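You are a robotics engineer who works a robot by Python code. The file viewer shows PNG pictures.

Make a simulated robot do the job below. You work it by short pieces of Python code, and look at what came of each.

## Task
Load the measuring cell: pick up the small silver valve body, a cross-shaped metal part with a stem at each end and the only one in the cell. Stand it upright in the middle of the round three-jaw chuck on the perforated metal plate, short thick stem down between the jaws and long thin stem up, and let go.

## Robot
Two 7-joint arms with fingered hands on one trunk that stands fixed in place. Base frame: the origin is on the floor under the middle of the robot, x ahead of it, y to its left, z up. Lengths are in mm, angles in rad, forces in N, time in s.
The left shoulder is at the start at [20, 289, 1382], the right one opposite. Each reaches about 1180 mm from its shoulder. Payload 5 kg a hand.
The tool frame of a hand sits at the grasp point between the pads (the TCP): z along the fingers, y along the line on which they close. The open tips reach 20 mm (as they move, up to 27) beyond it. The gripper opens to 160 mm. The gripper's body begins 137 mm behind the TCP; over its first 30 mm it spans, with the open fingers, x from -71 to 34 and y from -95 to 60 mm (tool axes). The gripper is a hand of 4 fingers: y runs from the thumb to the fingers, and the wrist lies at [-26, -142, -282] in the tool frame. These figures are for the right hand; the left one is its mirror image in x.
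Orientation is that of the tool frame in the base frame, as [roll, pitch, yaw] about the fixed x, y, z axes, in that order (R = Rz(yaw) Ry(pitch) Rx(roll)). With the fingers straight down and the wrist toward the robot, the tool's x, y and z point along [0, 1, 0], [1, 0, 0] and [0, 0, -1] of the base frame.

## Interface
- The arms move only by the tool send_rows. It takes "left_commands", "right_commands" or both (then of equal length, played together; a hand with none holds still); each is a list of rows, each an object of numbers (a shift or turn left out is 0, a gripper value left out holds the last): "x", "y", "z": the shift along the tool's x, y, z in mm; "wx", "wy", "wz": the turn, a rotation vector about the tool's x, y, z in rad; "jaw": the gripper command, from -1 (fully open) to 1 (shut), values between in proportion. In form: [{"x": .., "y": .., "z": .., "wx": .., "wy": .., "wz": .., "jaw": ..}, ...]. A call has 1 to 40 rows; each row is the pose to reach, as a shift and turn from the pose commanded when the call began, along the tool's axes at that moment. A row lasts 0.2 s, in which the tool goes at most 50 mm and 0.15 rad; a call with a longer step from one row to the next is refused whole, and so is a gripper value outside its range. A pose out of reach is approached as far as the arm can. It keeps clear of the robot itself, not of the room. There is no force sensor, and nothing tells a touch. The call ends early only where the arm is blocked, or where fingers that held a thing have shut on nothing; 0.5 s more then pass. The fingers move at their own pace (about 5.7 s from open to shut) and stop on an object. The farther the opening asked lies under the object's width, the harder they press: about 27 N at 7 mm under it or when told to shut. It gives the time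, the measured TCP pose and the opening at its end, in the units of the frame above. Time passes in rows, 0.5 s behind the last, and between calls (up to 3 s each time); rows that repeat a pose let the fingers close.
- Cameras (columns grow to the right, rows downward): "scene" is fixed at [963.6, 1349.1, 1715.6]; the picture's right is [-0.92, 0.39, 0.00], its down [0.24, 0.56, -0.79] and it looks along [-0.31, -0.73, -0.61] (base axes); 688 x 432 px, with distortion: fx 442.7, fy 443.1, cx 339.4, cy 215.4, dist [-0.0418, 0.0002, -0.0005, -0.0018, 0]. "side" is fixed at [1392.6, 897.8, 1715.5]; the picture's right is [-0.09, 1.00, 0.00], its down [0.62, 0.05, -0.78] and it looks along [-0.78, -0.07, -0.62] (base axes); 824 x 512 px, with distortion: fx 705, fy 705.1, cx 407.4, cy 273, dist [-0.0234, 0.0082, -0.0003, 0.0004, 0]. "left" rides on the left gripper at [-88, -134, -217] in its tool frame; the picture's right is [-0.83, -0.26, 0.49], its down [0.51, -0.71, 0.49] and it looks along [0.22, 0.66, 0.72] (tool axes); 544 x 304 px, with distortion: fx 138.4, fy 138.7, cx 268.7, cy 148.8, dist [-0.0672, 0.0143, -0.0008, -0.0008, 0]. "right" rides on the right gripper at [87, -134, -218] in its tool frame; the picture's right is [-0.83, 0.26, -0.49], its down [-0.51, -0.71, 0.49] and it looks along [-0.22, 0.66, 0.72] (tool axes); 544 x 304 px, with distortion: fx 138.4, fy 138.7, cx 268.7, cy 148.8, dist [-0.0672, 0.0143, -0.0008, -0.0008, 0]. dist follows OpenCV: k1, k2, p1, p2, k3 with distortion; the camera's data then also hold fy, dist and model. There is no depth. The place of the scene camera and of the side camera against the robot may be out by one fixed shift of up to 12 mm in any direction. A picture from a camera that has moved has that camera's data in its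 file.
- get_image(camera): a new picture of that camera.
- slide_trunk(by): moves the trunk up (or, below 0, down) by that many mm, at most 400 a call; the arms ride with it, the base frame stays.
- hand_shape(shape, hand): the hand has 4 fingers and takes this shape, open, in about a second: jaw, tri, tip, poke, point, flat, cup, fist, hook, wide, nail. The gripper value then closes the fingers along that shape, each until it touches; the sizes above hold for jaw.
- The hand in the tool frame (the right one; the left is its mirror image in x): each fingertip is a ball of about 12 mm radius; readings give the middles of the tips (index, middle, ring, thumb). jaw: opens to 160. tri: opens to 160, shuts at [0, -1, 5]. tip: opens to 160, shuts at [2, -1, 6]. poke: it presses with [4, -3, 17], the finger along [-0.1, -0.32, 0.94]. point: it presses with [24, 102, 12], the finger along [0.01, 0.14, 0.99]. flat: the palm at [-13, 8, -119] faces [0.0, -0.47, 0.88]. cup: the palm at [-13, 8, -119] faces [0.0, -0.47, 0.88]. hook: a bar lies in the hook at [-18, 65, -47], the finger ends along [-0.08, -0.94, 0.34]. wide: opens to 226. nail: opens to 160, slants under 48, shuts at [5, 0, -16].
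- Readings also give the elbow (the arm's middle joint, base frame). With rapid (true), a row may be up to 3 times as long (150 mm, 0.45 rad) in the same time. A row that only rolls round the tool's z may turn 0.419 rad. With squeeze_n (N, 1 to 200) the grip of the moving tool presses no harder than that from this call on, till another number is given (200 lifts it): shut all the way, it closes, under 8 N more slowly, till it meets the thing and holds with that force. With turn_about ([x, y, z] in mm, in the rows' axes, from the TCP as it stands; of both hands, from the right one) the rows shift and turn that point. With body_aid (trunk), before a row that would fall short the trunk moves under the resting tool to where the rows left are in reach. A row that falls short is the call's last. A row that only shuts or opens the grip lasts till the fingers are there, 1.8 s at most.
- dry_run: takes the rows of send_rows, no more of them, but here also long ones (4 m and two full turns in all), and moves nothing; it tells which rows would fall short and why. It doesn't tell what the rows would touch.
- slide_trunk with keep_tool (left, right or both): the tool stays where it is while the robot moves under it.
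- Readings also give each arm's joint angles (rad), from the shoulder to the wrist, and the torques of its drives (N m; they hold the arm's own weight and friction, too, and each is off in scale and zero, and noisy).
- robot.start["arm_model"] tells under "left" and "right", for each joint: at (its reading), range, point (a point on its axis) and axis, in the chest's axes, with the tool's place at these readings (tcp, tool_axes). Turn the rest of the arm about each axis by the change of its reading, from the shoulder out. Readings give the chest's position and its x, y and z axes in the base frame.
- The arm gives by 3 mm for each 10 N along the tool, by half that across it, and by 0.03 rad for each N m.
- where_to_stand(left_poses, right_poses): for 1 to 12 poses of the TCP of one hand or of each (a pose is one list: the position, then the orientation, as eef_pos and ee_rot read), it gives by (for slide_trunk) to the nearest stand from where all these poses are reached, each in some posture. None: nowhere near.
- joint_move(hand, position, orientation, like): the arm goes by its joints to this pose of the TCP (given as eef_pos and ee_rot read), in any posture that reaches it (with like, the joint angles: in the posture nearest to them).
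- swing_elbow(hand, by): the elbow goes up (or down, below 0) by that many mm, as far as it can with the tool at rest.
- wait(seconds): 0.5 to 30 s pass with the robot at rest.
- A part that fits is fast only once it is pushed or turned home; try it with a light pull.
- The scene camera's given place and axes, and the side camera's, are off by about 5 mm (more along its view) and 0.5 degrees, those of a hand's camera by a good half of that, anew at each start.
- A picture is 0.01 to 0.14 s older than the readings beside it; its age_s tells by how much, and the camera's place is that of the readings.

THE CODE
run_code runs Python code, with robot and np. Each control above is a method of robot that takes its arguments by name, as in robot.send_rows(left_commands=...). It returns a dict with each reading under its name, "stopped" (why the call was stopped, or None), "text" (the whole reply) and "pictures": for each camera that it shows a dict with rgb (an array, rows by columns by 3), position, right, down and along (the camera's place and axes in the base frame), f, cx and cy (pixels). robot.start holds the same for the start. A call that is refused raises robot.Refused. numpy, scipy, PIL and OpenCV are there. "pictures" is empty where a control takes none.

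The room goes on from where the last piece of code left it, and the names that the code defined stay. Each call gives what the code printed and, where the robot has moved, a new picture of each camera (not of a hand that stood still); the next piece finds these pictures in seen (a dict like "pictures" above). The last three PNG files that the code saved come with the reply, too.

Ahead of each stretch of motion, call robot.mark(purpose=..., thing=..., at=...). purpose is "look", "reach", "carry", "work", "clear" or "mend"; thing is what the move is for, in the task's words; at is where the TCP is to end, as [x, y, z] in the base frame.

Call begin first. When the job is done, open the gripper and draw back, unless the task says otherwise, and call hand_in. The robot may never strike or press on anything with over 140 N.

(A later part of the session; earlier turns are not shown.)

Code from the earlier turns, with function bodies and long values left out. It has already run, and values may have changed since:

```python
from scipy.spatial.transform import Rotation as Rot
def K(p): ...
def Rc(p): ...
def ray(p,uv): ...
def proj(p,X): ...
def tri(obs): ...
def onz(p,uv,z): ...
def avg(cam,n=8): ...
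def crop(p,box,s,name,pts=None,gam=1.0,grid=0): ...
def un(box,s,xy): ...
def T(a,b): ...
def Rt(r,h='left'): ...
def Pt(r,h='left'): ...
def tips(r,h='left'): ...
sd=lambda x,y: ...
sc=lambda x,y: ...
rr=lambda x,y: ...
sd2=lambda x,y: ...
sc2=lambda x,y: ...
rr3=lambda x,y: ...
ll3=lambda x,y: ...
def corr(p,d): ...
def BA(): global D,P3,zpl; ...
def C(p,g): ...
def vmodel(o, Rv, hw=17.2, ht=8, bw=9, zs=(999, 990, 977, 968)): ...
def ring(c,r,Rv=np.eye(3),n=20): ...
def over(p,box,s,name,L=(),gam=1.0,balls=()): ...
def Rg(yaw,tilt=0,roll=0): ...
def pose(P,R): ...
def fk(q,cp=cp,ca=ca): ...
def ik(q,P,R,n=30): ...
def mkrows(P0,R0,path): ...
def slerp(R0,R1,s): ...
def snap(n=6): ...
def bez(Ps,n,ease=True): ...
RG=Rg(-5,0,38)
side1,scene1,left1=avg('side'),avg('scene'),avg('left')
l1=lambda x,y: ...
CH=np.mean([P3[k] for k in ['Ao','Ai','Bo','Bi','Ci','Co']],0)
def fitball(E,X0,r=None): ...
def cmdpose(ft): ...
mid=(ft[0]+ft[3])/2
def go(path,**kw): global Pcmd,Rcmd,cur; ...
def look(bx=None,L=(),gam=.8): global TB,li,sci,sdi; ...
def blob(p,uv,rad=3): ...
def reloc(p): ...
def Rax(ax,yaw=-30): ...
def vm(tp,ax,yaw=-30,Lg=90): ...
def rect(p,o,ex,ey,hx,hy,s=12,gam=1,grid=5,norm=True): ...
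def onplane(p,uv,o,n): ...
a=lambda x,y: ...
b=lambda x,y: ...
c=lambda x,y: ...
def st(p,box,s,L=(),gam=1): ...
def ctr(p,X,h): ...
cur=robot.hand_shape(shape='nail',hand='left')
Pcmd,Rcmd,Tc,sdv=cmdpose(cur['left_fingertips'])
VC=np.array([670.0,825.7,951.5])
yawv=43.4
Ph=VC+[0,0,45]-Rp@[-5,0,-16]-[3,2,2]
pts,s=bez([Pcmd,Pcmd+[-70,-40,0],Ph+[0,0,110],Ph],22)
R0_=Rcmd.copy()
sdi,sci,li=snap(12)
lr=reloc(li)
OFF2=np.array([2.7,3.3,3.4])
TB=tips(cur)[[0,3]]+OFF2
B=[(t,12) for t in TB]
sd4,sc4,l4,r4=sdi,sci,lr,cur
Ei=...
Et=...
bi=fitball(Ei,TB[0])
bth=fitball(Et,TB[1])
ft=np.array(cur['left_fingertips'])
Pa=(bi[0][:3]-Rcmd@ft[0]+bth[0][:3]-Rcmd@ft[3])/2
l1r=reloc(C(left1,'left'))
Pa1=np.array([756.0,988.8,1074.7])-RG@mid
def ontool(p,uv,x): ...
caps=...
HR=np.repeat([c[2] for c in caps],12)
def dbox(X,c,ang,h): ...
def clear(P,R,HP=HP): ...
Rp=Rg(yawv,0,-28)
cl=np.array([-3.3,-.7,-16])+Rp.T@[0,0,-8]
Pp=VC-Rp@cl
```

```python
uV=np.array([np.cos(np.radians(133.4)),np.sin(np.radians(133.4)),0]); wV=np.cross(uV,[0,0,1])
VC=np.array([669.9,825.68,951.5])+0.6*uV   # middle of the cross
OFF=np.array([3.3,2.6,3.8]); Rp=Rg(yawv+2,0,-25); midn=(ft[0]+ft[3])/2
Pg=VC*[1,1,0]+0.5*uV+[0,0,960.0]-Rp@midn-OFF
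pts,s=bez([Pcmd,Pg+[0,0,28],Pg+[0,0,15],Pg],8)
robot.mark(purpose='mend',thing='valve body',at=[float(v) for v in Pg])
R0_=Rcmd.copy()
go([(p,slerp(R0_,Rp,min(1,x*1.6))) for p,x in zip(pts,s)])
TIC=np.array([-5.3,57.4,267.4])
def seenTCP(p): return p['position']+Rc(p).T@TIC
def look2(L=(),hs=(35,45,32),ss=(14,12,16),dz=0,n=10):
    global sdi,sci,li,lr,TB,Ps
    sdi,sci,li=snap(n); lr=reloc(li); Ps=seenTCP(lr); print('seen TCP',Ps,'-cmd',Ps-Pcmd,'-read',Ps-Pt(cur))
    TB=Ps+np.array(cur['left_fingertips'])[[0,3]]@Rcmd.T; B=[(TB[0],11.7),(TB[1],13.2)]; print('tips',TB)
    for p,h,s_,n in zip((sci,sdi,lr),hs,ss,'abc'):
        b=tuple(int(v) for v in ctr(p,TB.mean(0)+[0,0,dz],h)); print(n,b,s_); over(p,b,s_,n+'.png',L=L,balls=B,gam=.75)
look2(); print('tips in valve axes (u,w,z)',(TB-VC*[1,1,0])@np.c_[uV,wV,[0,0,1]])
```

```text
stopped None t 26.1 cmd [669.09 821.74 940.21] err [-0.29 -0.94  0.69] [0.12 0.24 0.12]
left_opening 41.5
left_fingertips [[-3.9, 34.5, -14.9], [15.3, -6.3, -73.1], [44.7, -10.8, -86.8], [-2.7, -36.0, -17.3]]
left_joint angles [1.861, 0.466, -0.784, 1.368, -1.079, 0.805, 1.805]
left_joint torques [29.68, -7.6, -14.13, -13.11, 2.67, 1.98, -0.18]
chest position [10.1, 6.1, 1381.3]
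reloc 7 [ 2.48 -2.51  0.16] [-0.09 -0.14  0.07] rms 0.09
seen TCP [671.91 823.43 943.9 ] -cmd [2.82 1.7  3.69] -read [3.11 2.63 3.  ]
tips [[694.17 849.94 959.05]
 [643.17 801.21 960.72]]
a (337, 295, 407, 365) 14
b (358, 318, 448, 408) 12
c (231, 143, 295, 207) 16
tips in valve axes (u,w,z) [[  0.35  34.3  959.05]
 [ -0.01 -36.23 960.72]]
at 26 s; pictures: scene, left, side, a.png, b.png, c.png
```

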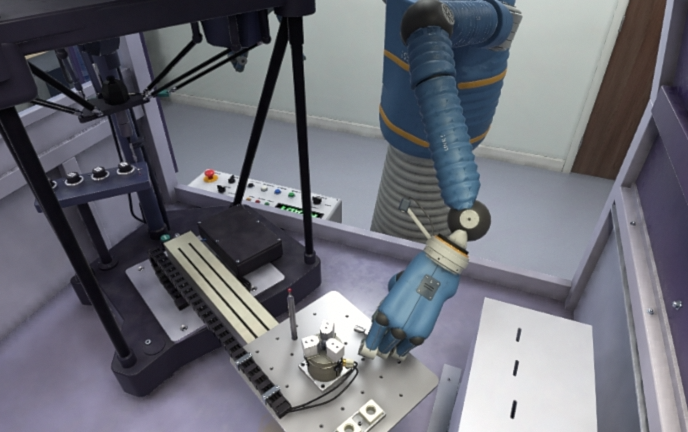

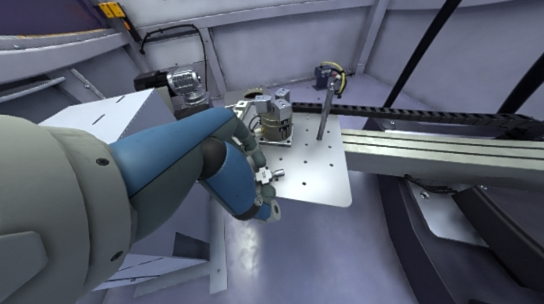

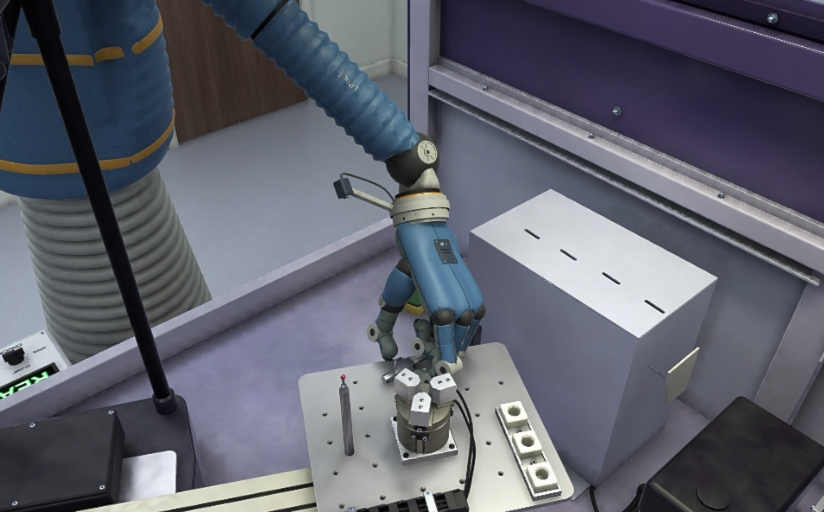

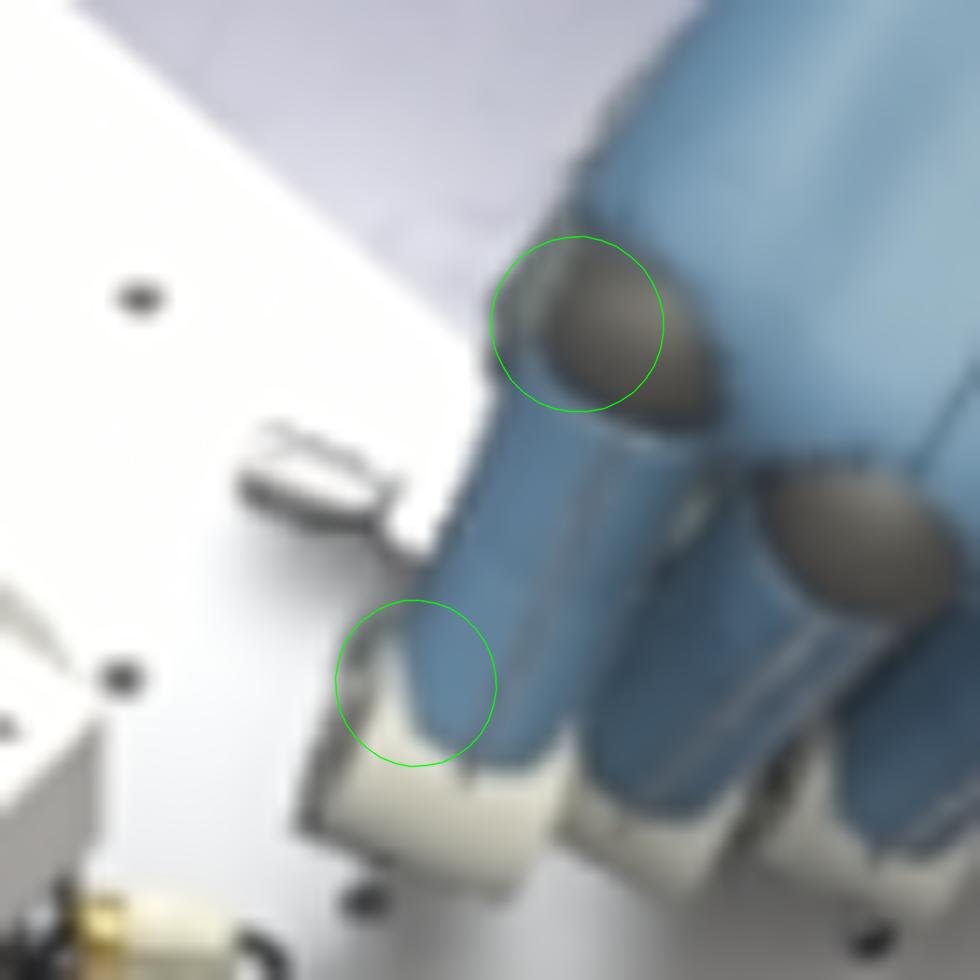

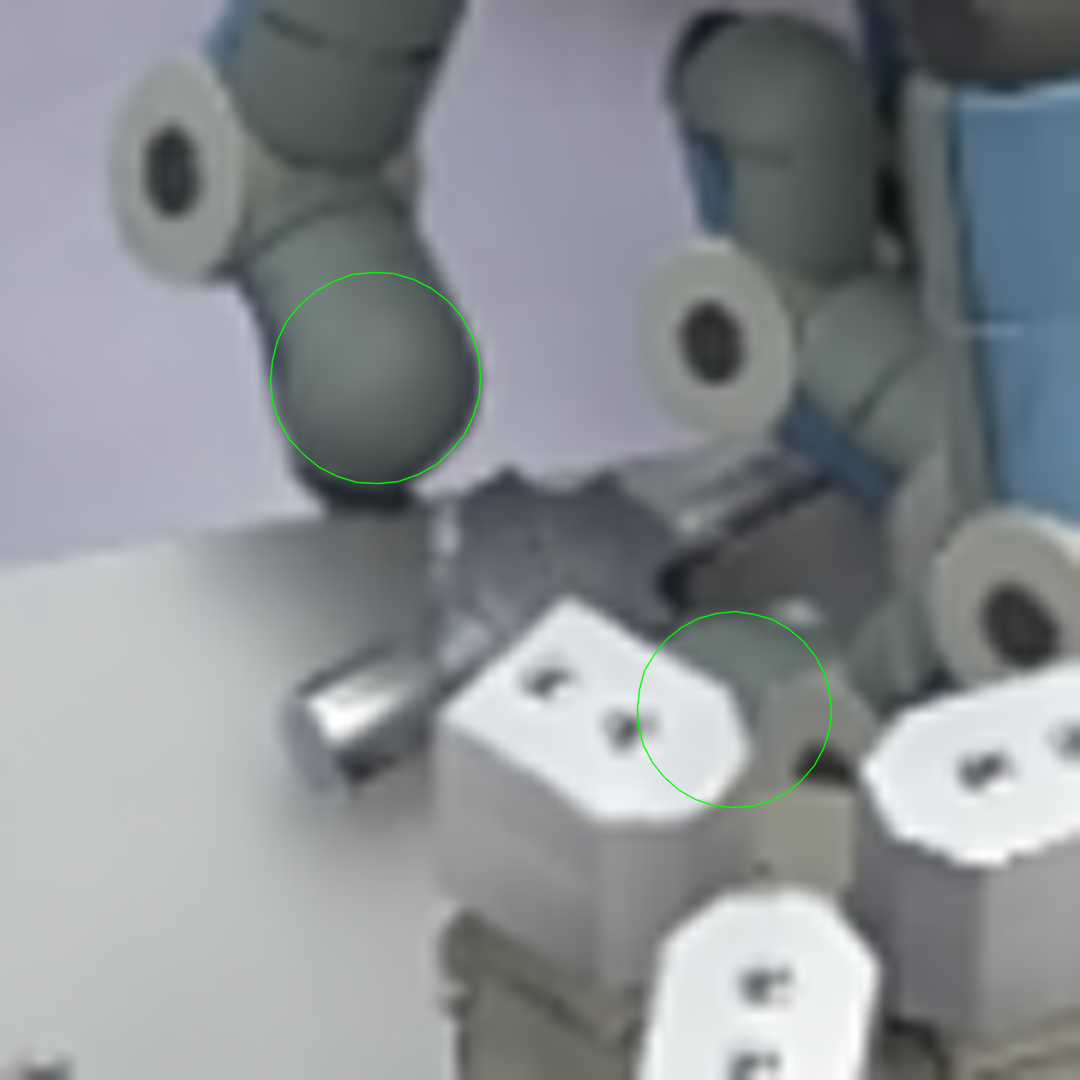

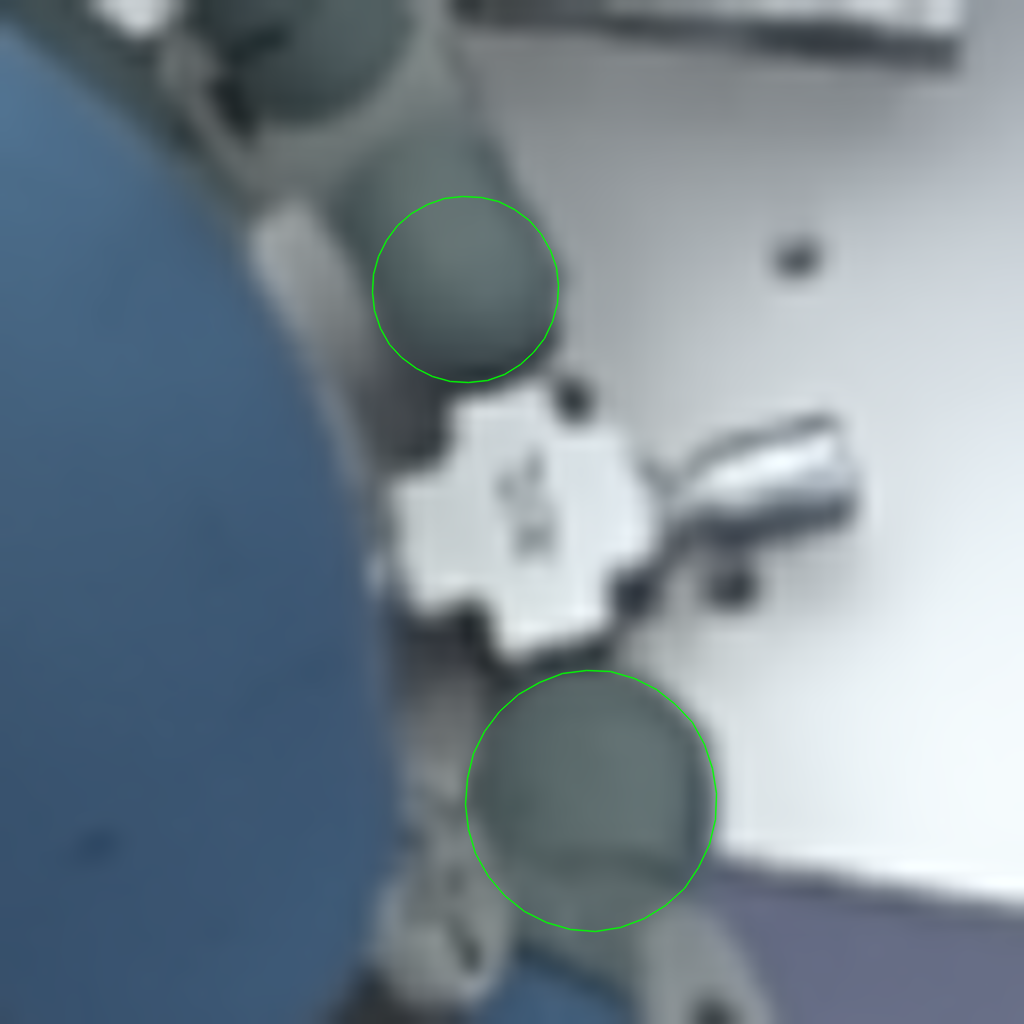

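```python
Pq=Pcmd.copy()
robot.mark(purpose='mend',thing='valve body',at=[float(v) for v in Pq+wV+[0,0,-4.5]])
go([(Pq+wV*a+[0,0,-z],Rcmd) for a,z in ((.7,1.8),(1,3.5),(1,4.5))])
look2(); print('tips in valve axes (u,w,z)',(TB-VC*[1,1,0])@np.c_[uV,wV,[0,0,1]])
```

```text
stopped None t 26.8 cmd [669.81 822.42 935.71] err [ 0.59 -0.82  3.39] [-0.13 -0.17  0.  ]
left_opening 41.5
left_fingertips [[-3.3, 34.3, -15.9], [15.3, -6.3, -73.1], [44.7, -10.8, -86.8], [-2.7, -36.0, -17.3]]
left_joint angles [1.855, 0.475, -0.777, 1.36, -1.073, 0.808, 1.803]
left_joint torques [27.93, -7.58, -12.53, -12.9, 2.34, 1.73, -0.16]
chest position [9.7, 5.9, 1381.4]
reloc 7 [ 1.81 -1.85 -0.32] [-0.14 -0.2   0.01] rms 0.11
seen TCP [673.29 824.51 940.38] -cmd [3.47 2.09 4.67] -read [2.89 2.91 1.28]
tips [[694.71 851.55 956.19]
 [644.55 802.29 957.2 ]]
a (337, 297, 407, 367) 14
b (359, 320, 449, 410) 12
c (231, 143, 295, 207) 16
tips in valve axes (u,w,z) [[  1.15  35.81 956.19]
 [ -0.17 -34.49 957.2 ]]
at 27 s; pictures: scene, side, a.png, b.png, c.png
```

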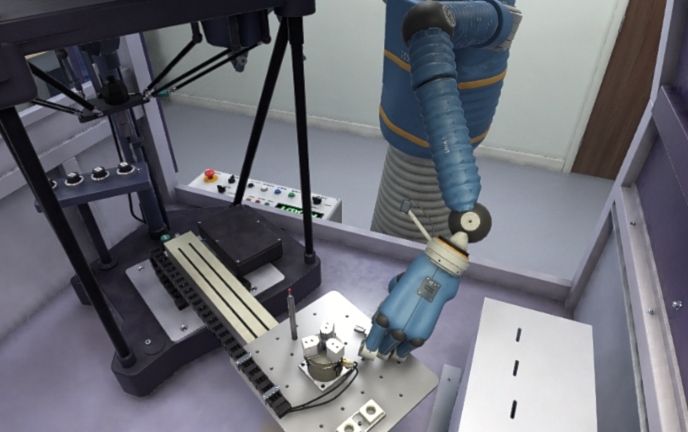

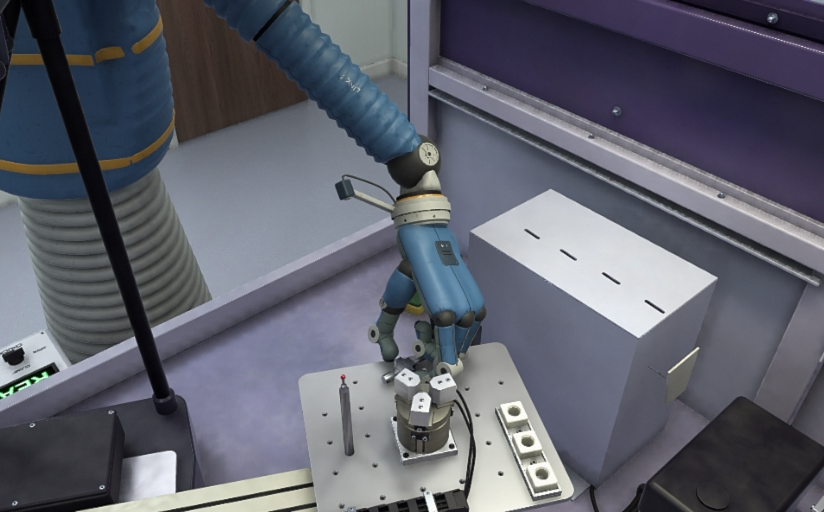

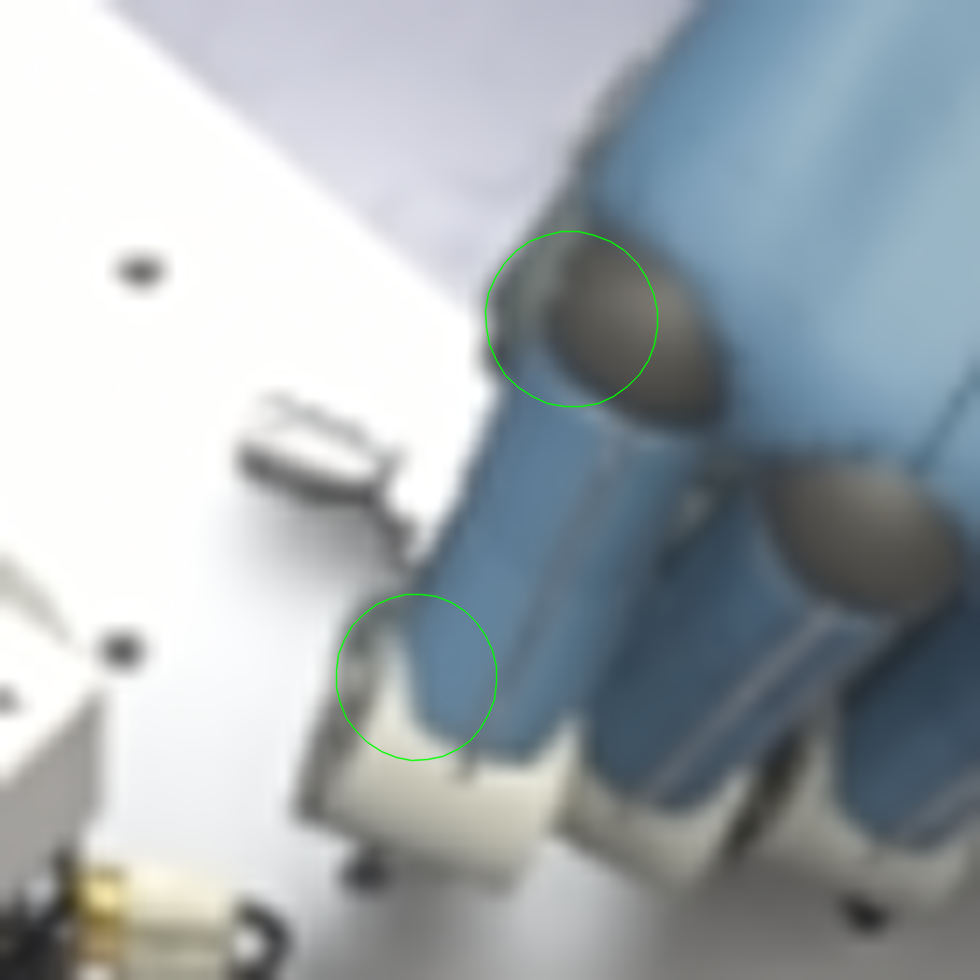

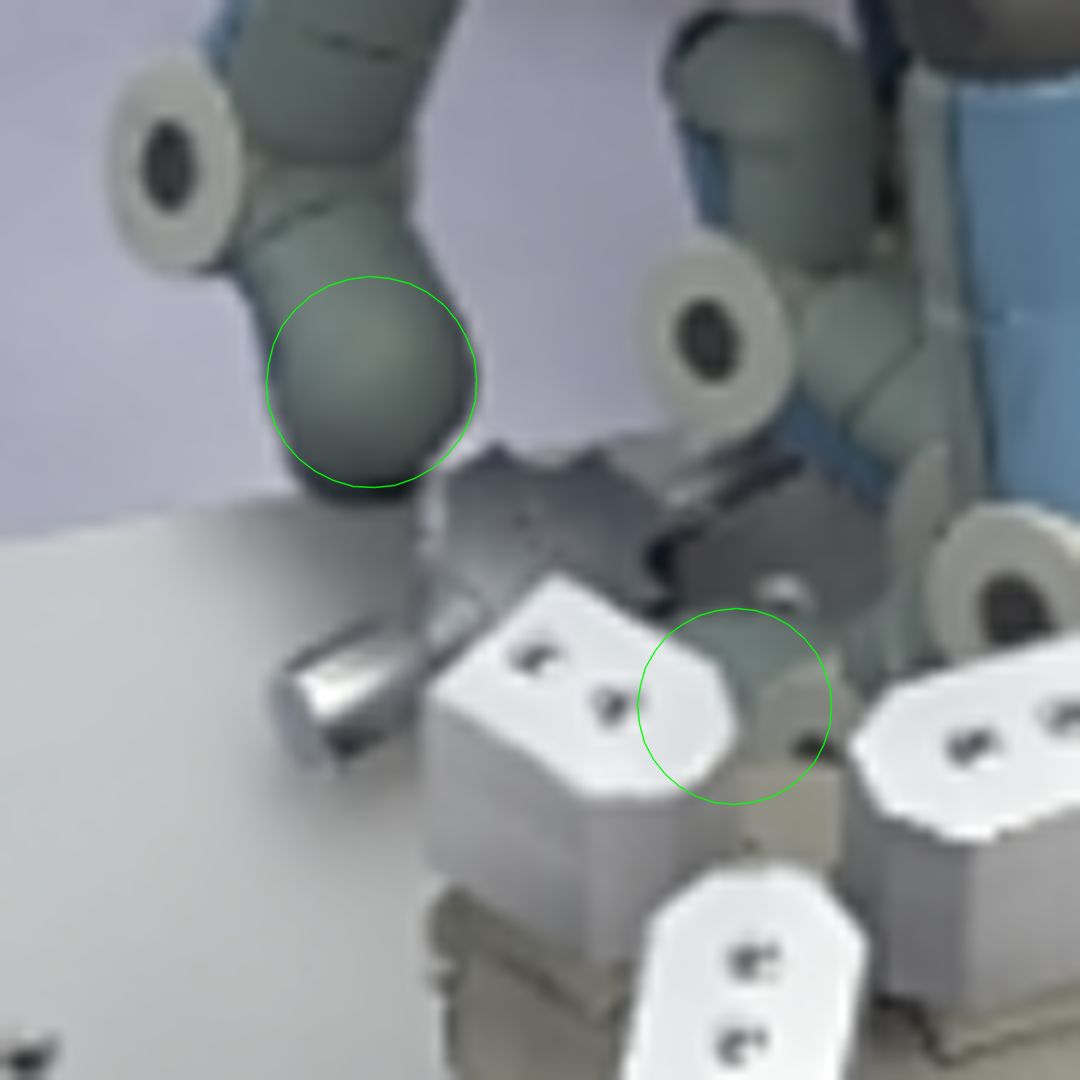

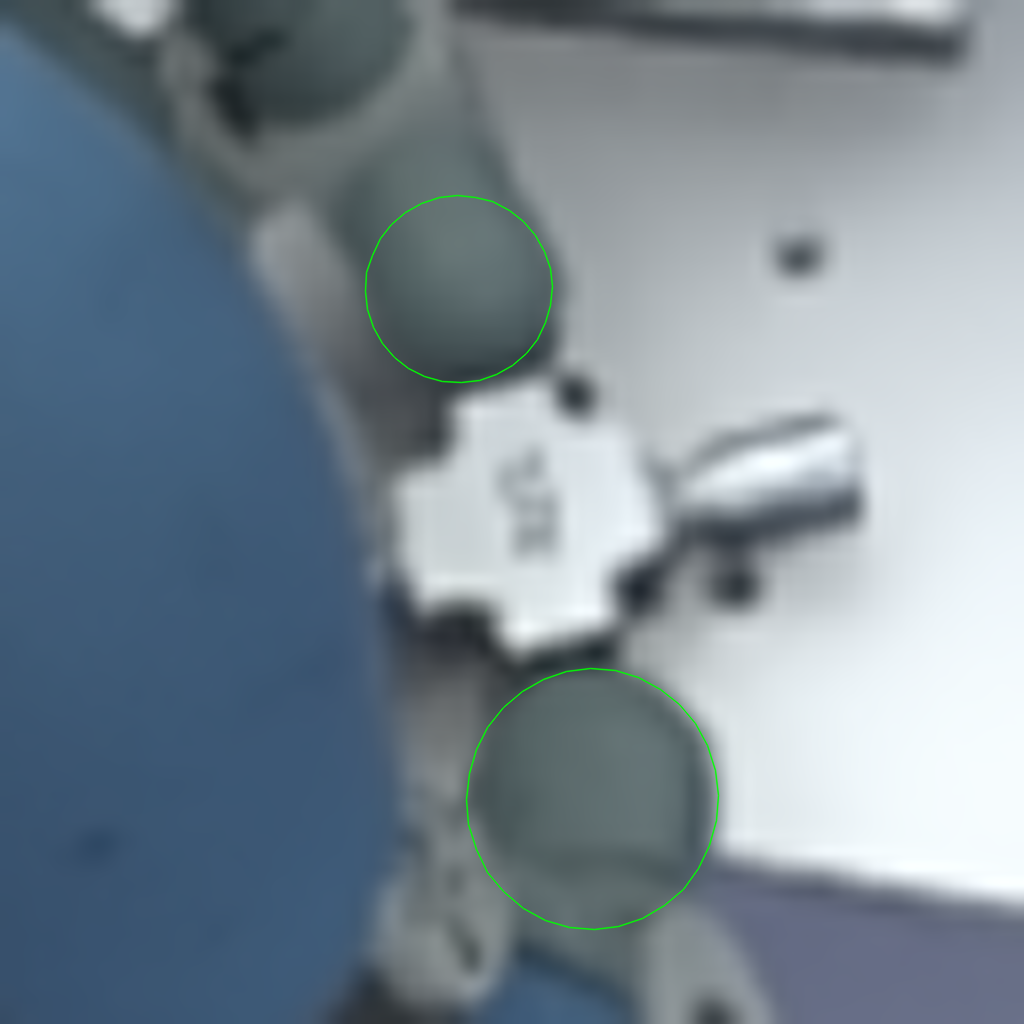

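```python
robot.mark(purpose='mend',thing='valve body',at=[float(v) for v in Pcmd])
go([(Pcmd,Rcmd,1.0)],squeeze_n=6)
look2(); print('tips in valve axes (u,w,z)',(TB-VC*[1,1,0])@np.c_[uV,wV,[0,0,1]])
```

```text
stopped None t 28.3 cmd [669.81 822.42 935.71] err [ 0.59 -0.62  0.89] [-0.13 -0.17  0.  ]
left_opening 29.5
left_fingertips [[-5.2, 25.7, -15.2], [14.3, -5.3, -83.7], [44.8, -9.7, -97.7], [-4.4, -28.5, -18.4]]
left_joint angles [1.852, 0.475, -0.775, 1.356, -1.073, 0.806, 1.803]
left_joint torques [27.62, -7.7, -13.06, -11.68, 2.16, 1.69, -0.23]
chest position [9.7, 5.7, 1381.3]
reloc 7 [ 3.04 -2.07 -0.12] [-0.17 -0.21  0.03] rms 0.13
seen TCP [673.77 824.5  940.05] -cmd [3.96 2.08 4.34] -read [3.37 2.7  3.45]
tips [[690.6  844.   956.03]
 [651.07 806.87 958.59]]
a (336, 296, 406, 366) 14
b (358, 320, 448, 410) 12
c (232, 143, 296, 207) 16
tips in valve axes (u,w,z) [[ -1.51  27.63 956.03]
 [ -1.33 -26.61 958.59]]
at 28 s; pictures: scene, left, side, a.png, b.png, c.png
```

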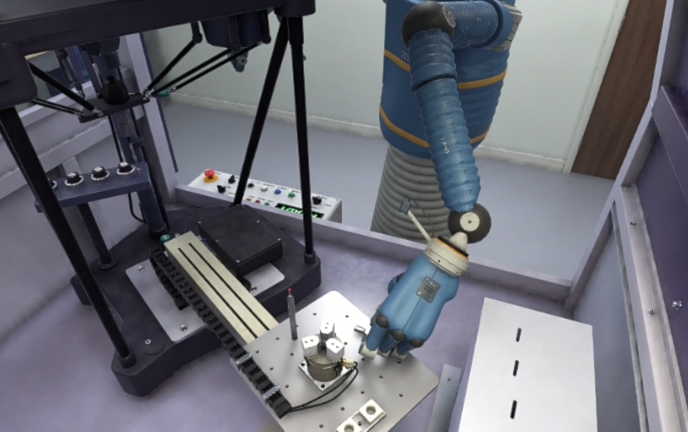

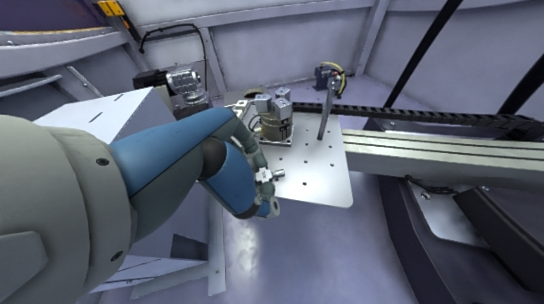

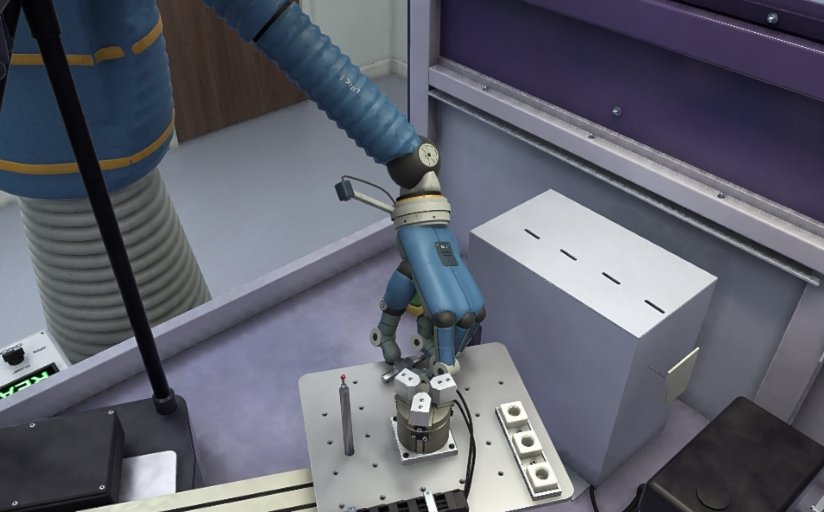

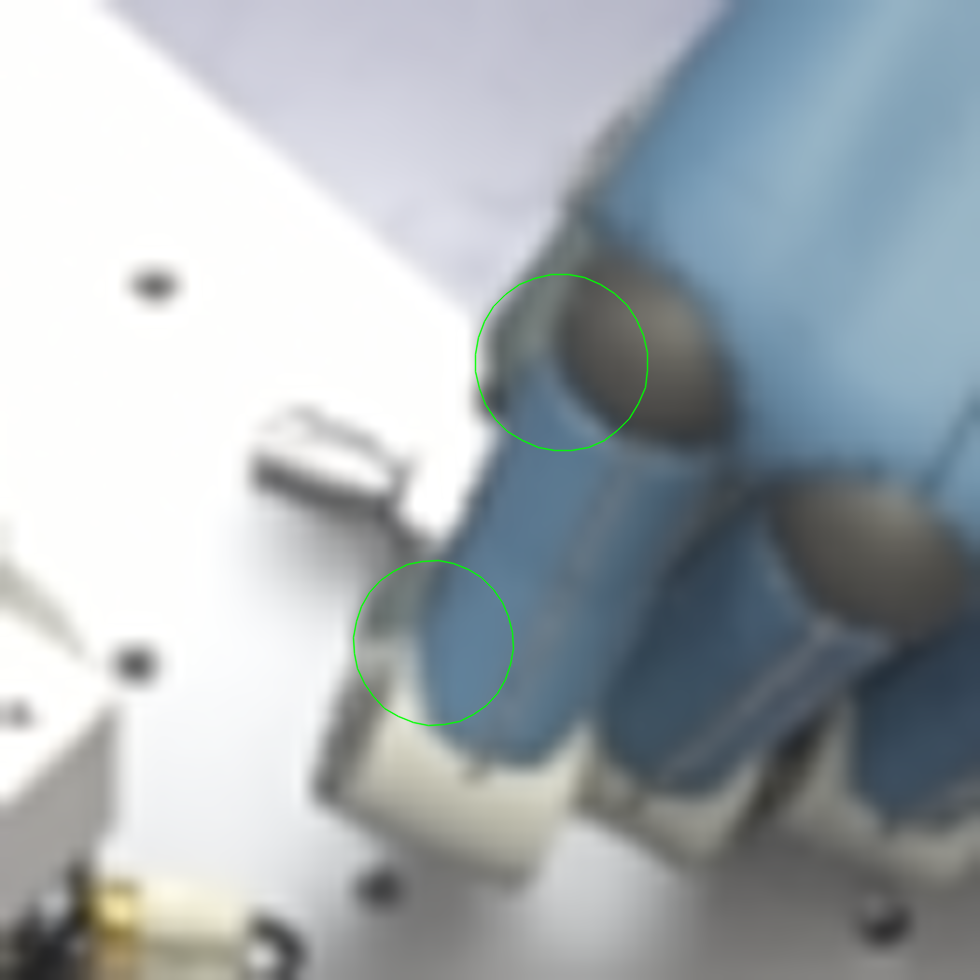

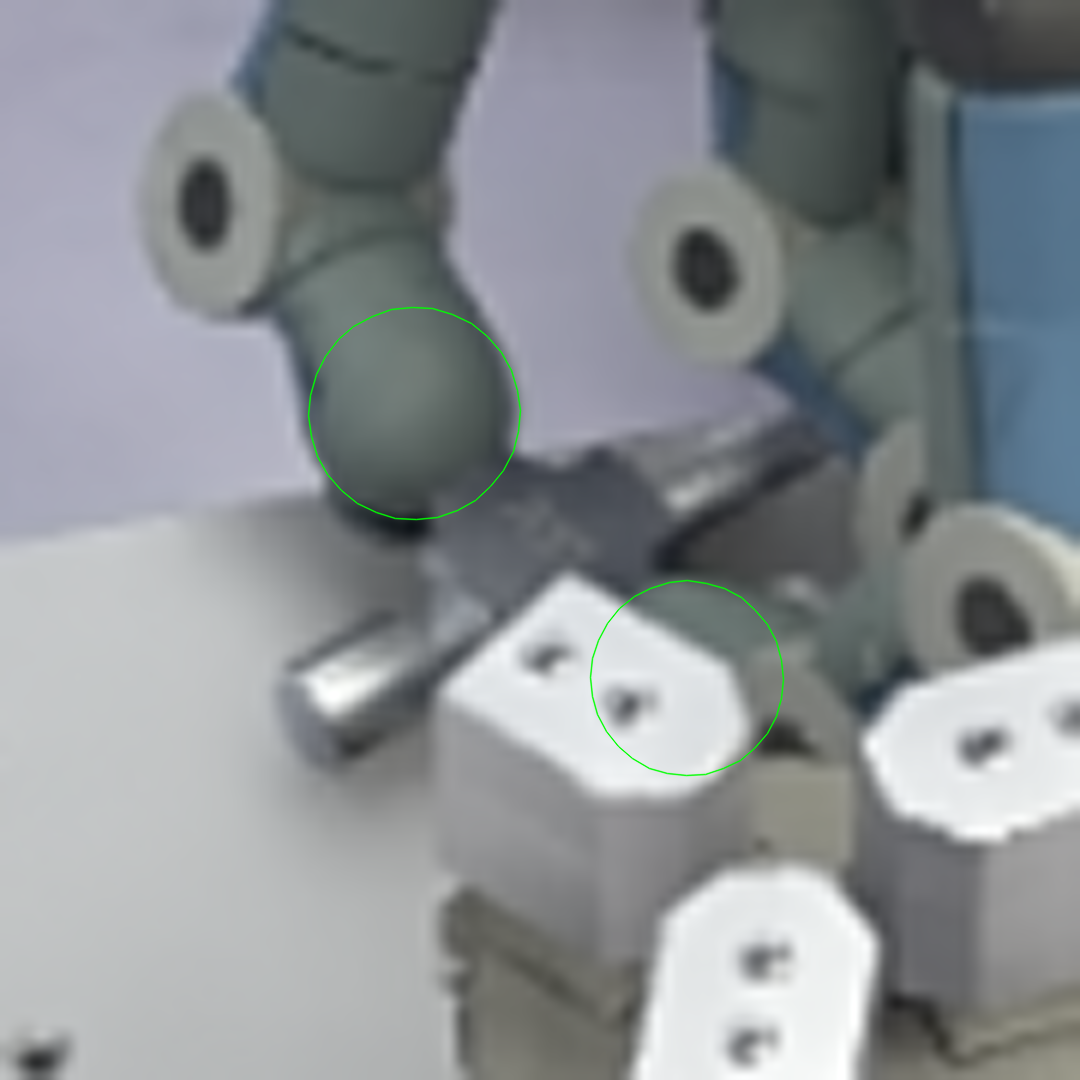

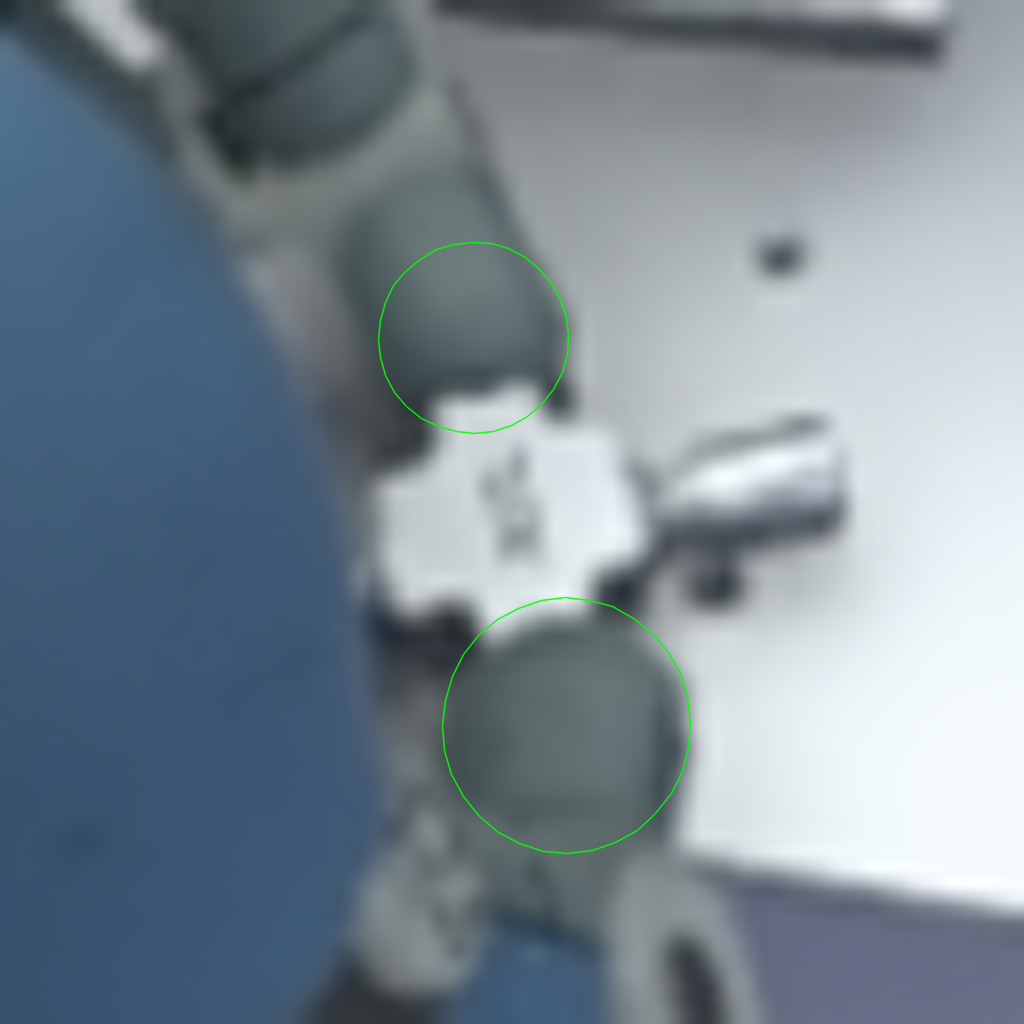

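```python
G0=(sdi,sci,lr); Pq=Pcmd.copy(); Ps0=Ps.copy()
robot.mark(purpose='carry',thing='valve body',at=[float(v) for v in CH+[0,0,12]])
go([(Pq+[0,0,z],Rcmd) for z in (5,13,20)])
look2(); print('moved',Ps-Ps0)
```

```text
stopped None t 29.5 cmd [669.81 822.42 955.71] err [ 0.79 -1.22  0.39] [-0.05 -0.09  0.  ]
left_opening 29.3
left_fingertips [[-4.5, 26.8, -15.3], [15.2, -5.6, -85.1], [45.1, -10.1, -97.2], [-3.4, -31.2, -18.0]]
left_joint angles [1.89, 0.463, -0.796, 1.381, -1.1, 0.808, 1.817]
left_joint torques [29.67, -8.52, -14.68, -13.9, 2.54, 2.23, -0.05]
chest position [10.1, 6.1, 1381.3]
reloc 7 [ 3.11 -2.34  0.18] [-0.1  -0.08  0.1 ] rms 0.12
seen TCP [672.78 823.33 959.  ] -cmd [2.97 0.91 3.28] -read [2.18 2.13 2.9 ]
tips [[689.9  844.09 974.77]
 [647.65 804.29 976.75]]
a (337, 290, 407, 360) 14
b (357, 310, 447, 400) 12
c (232, 143, 296, 207) 16
moved [-0.99 -1.17 18.95]
at 29 s; pictures: scene, left, side, a.png, b.png, c.png
```

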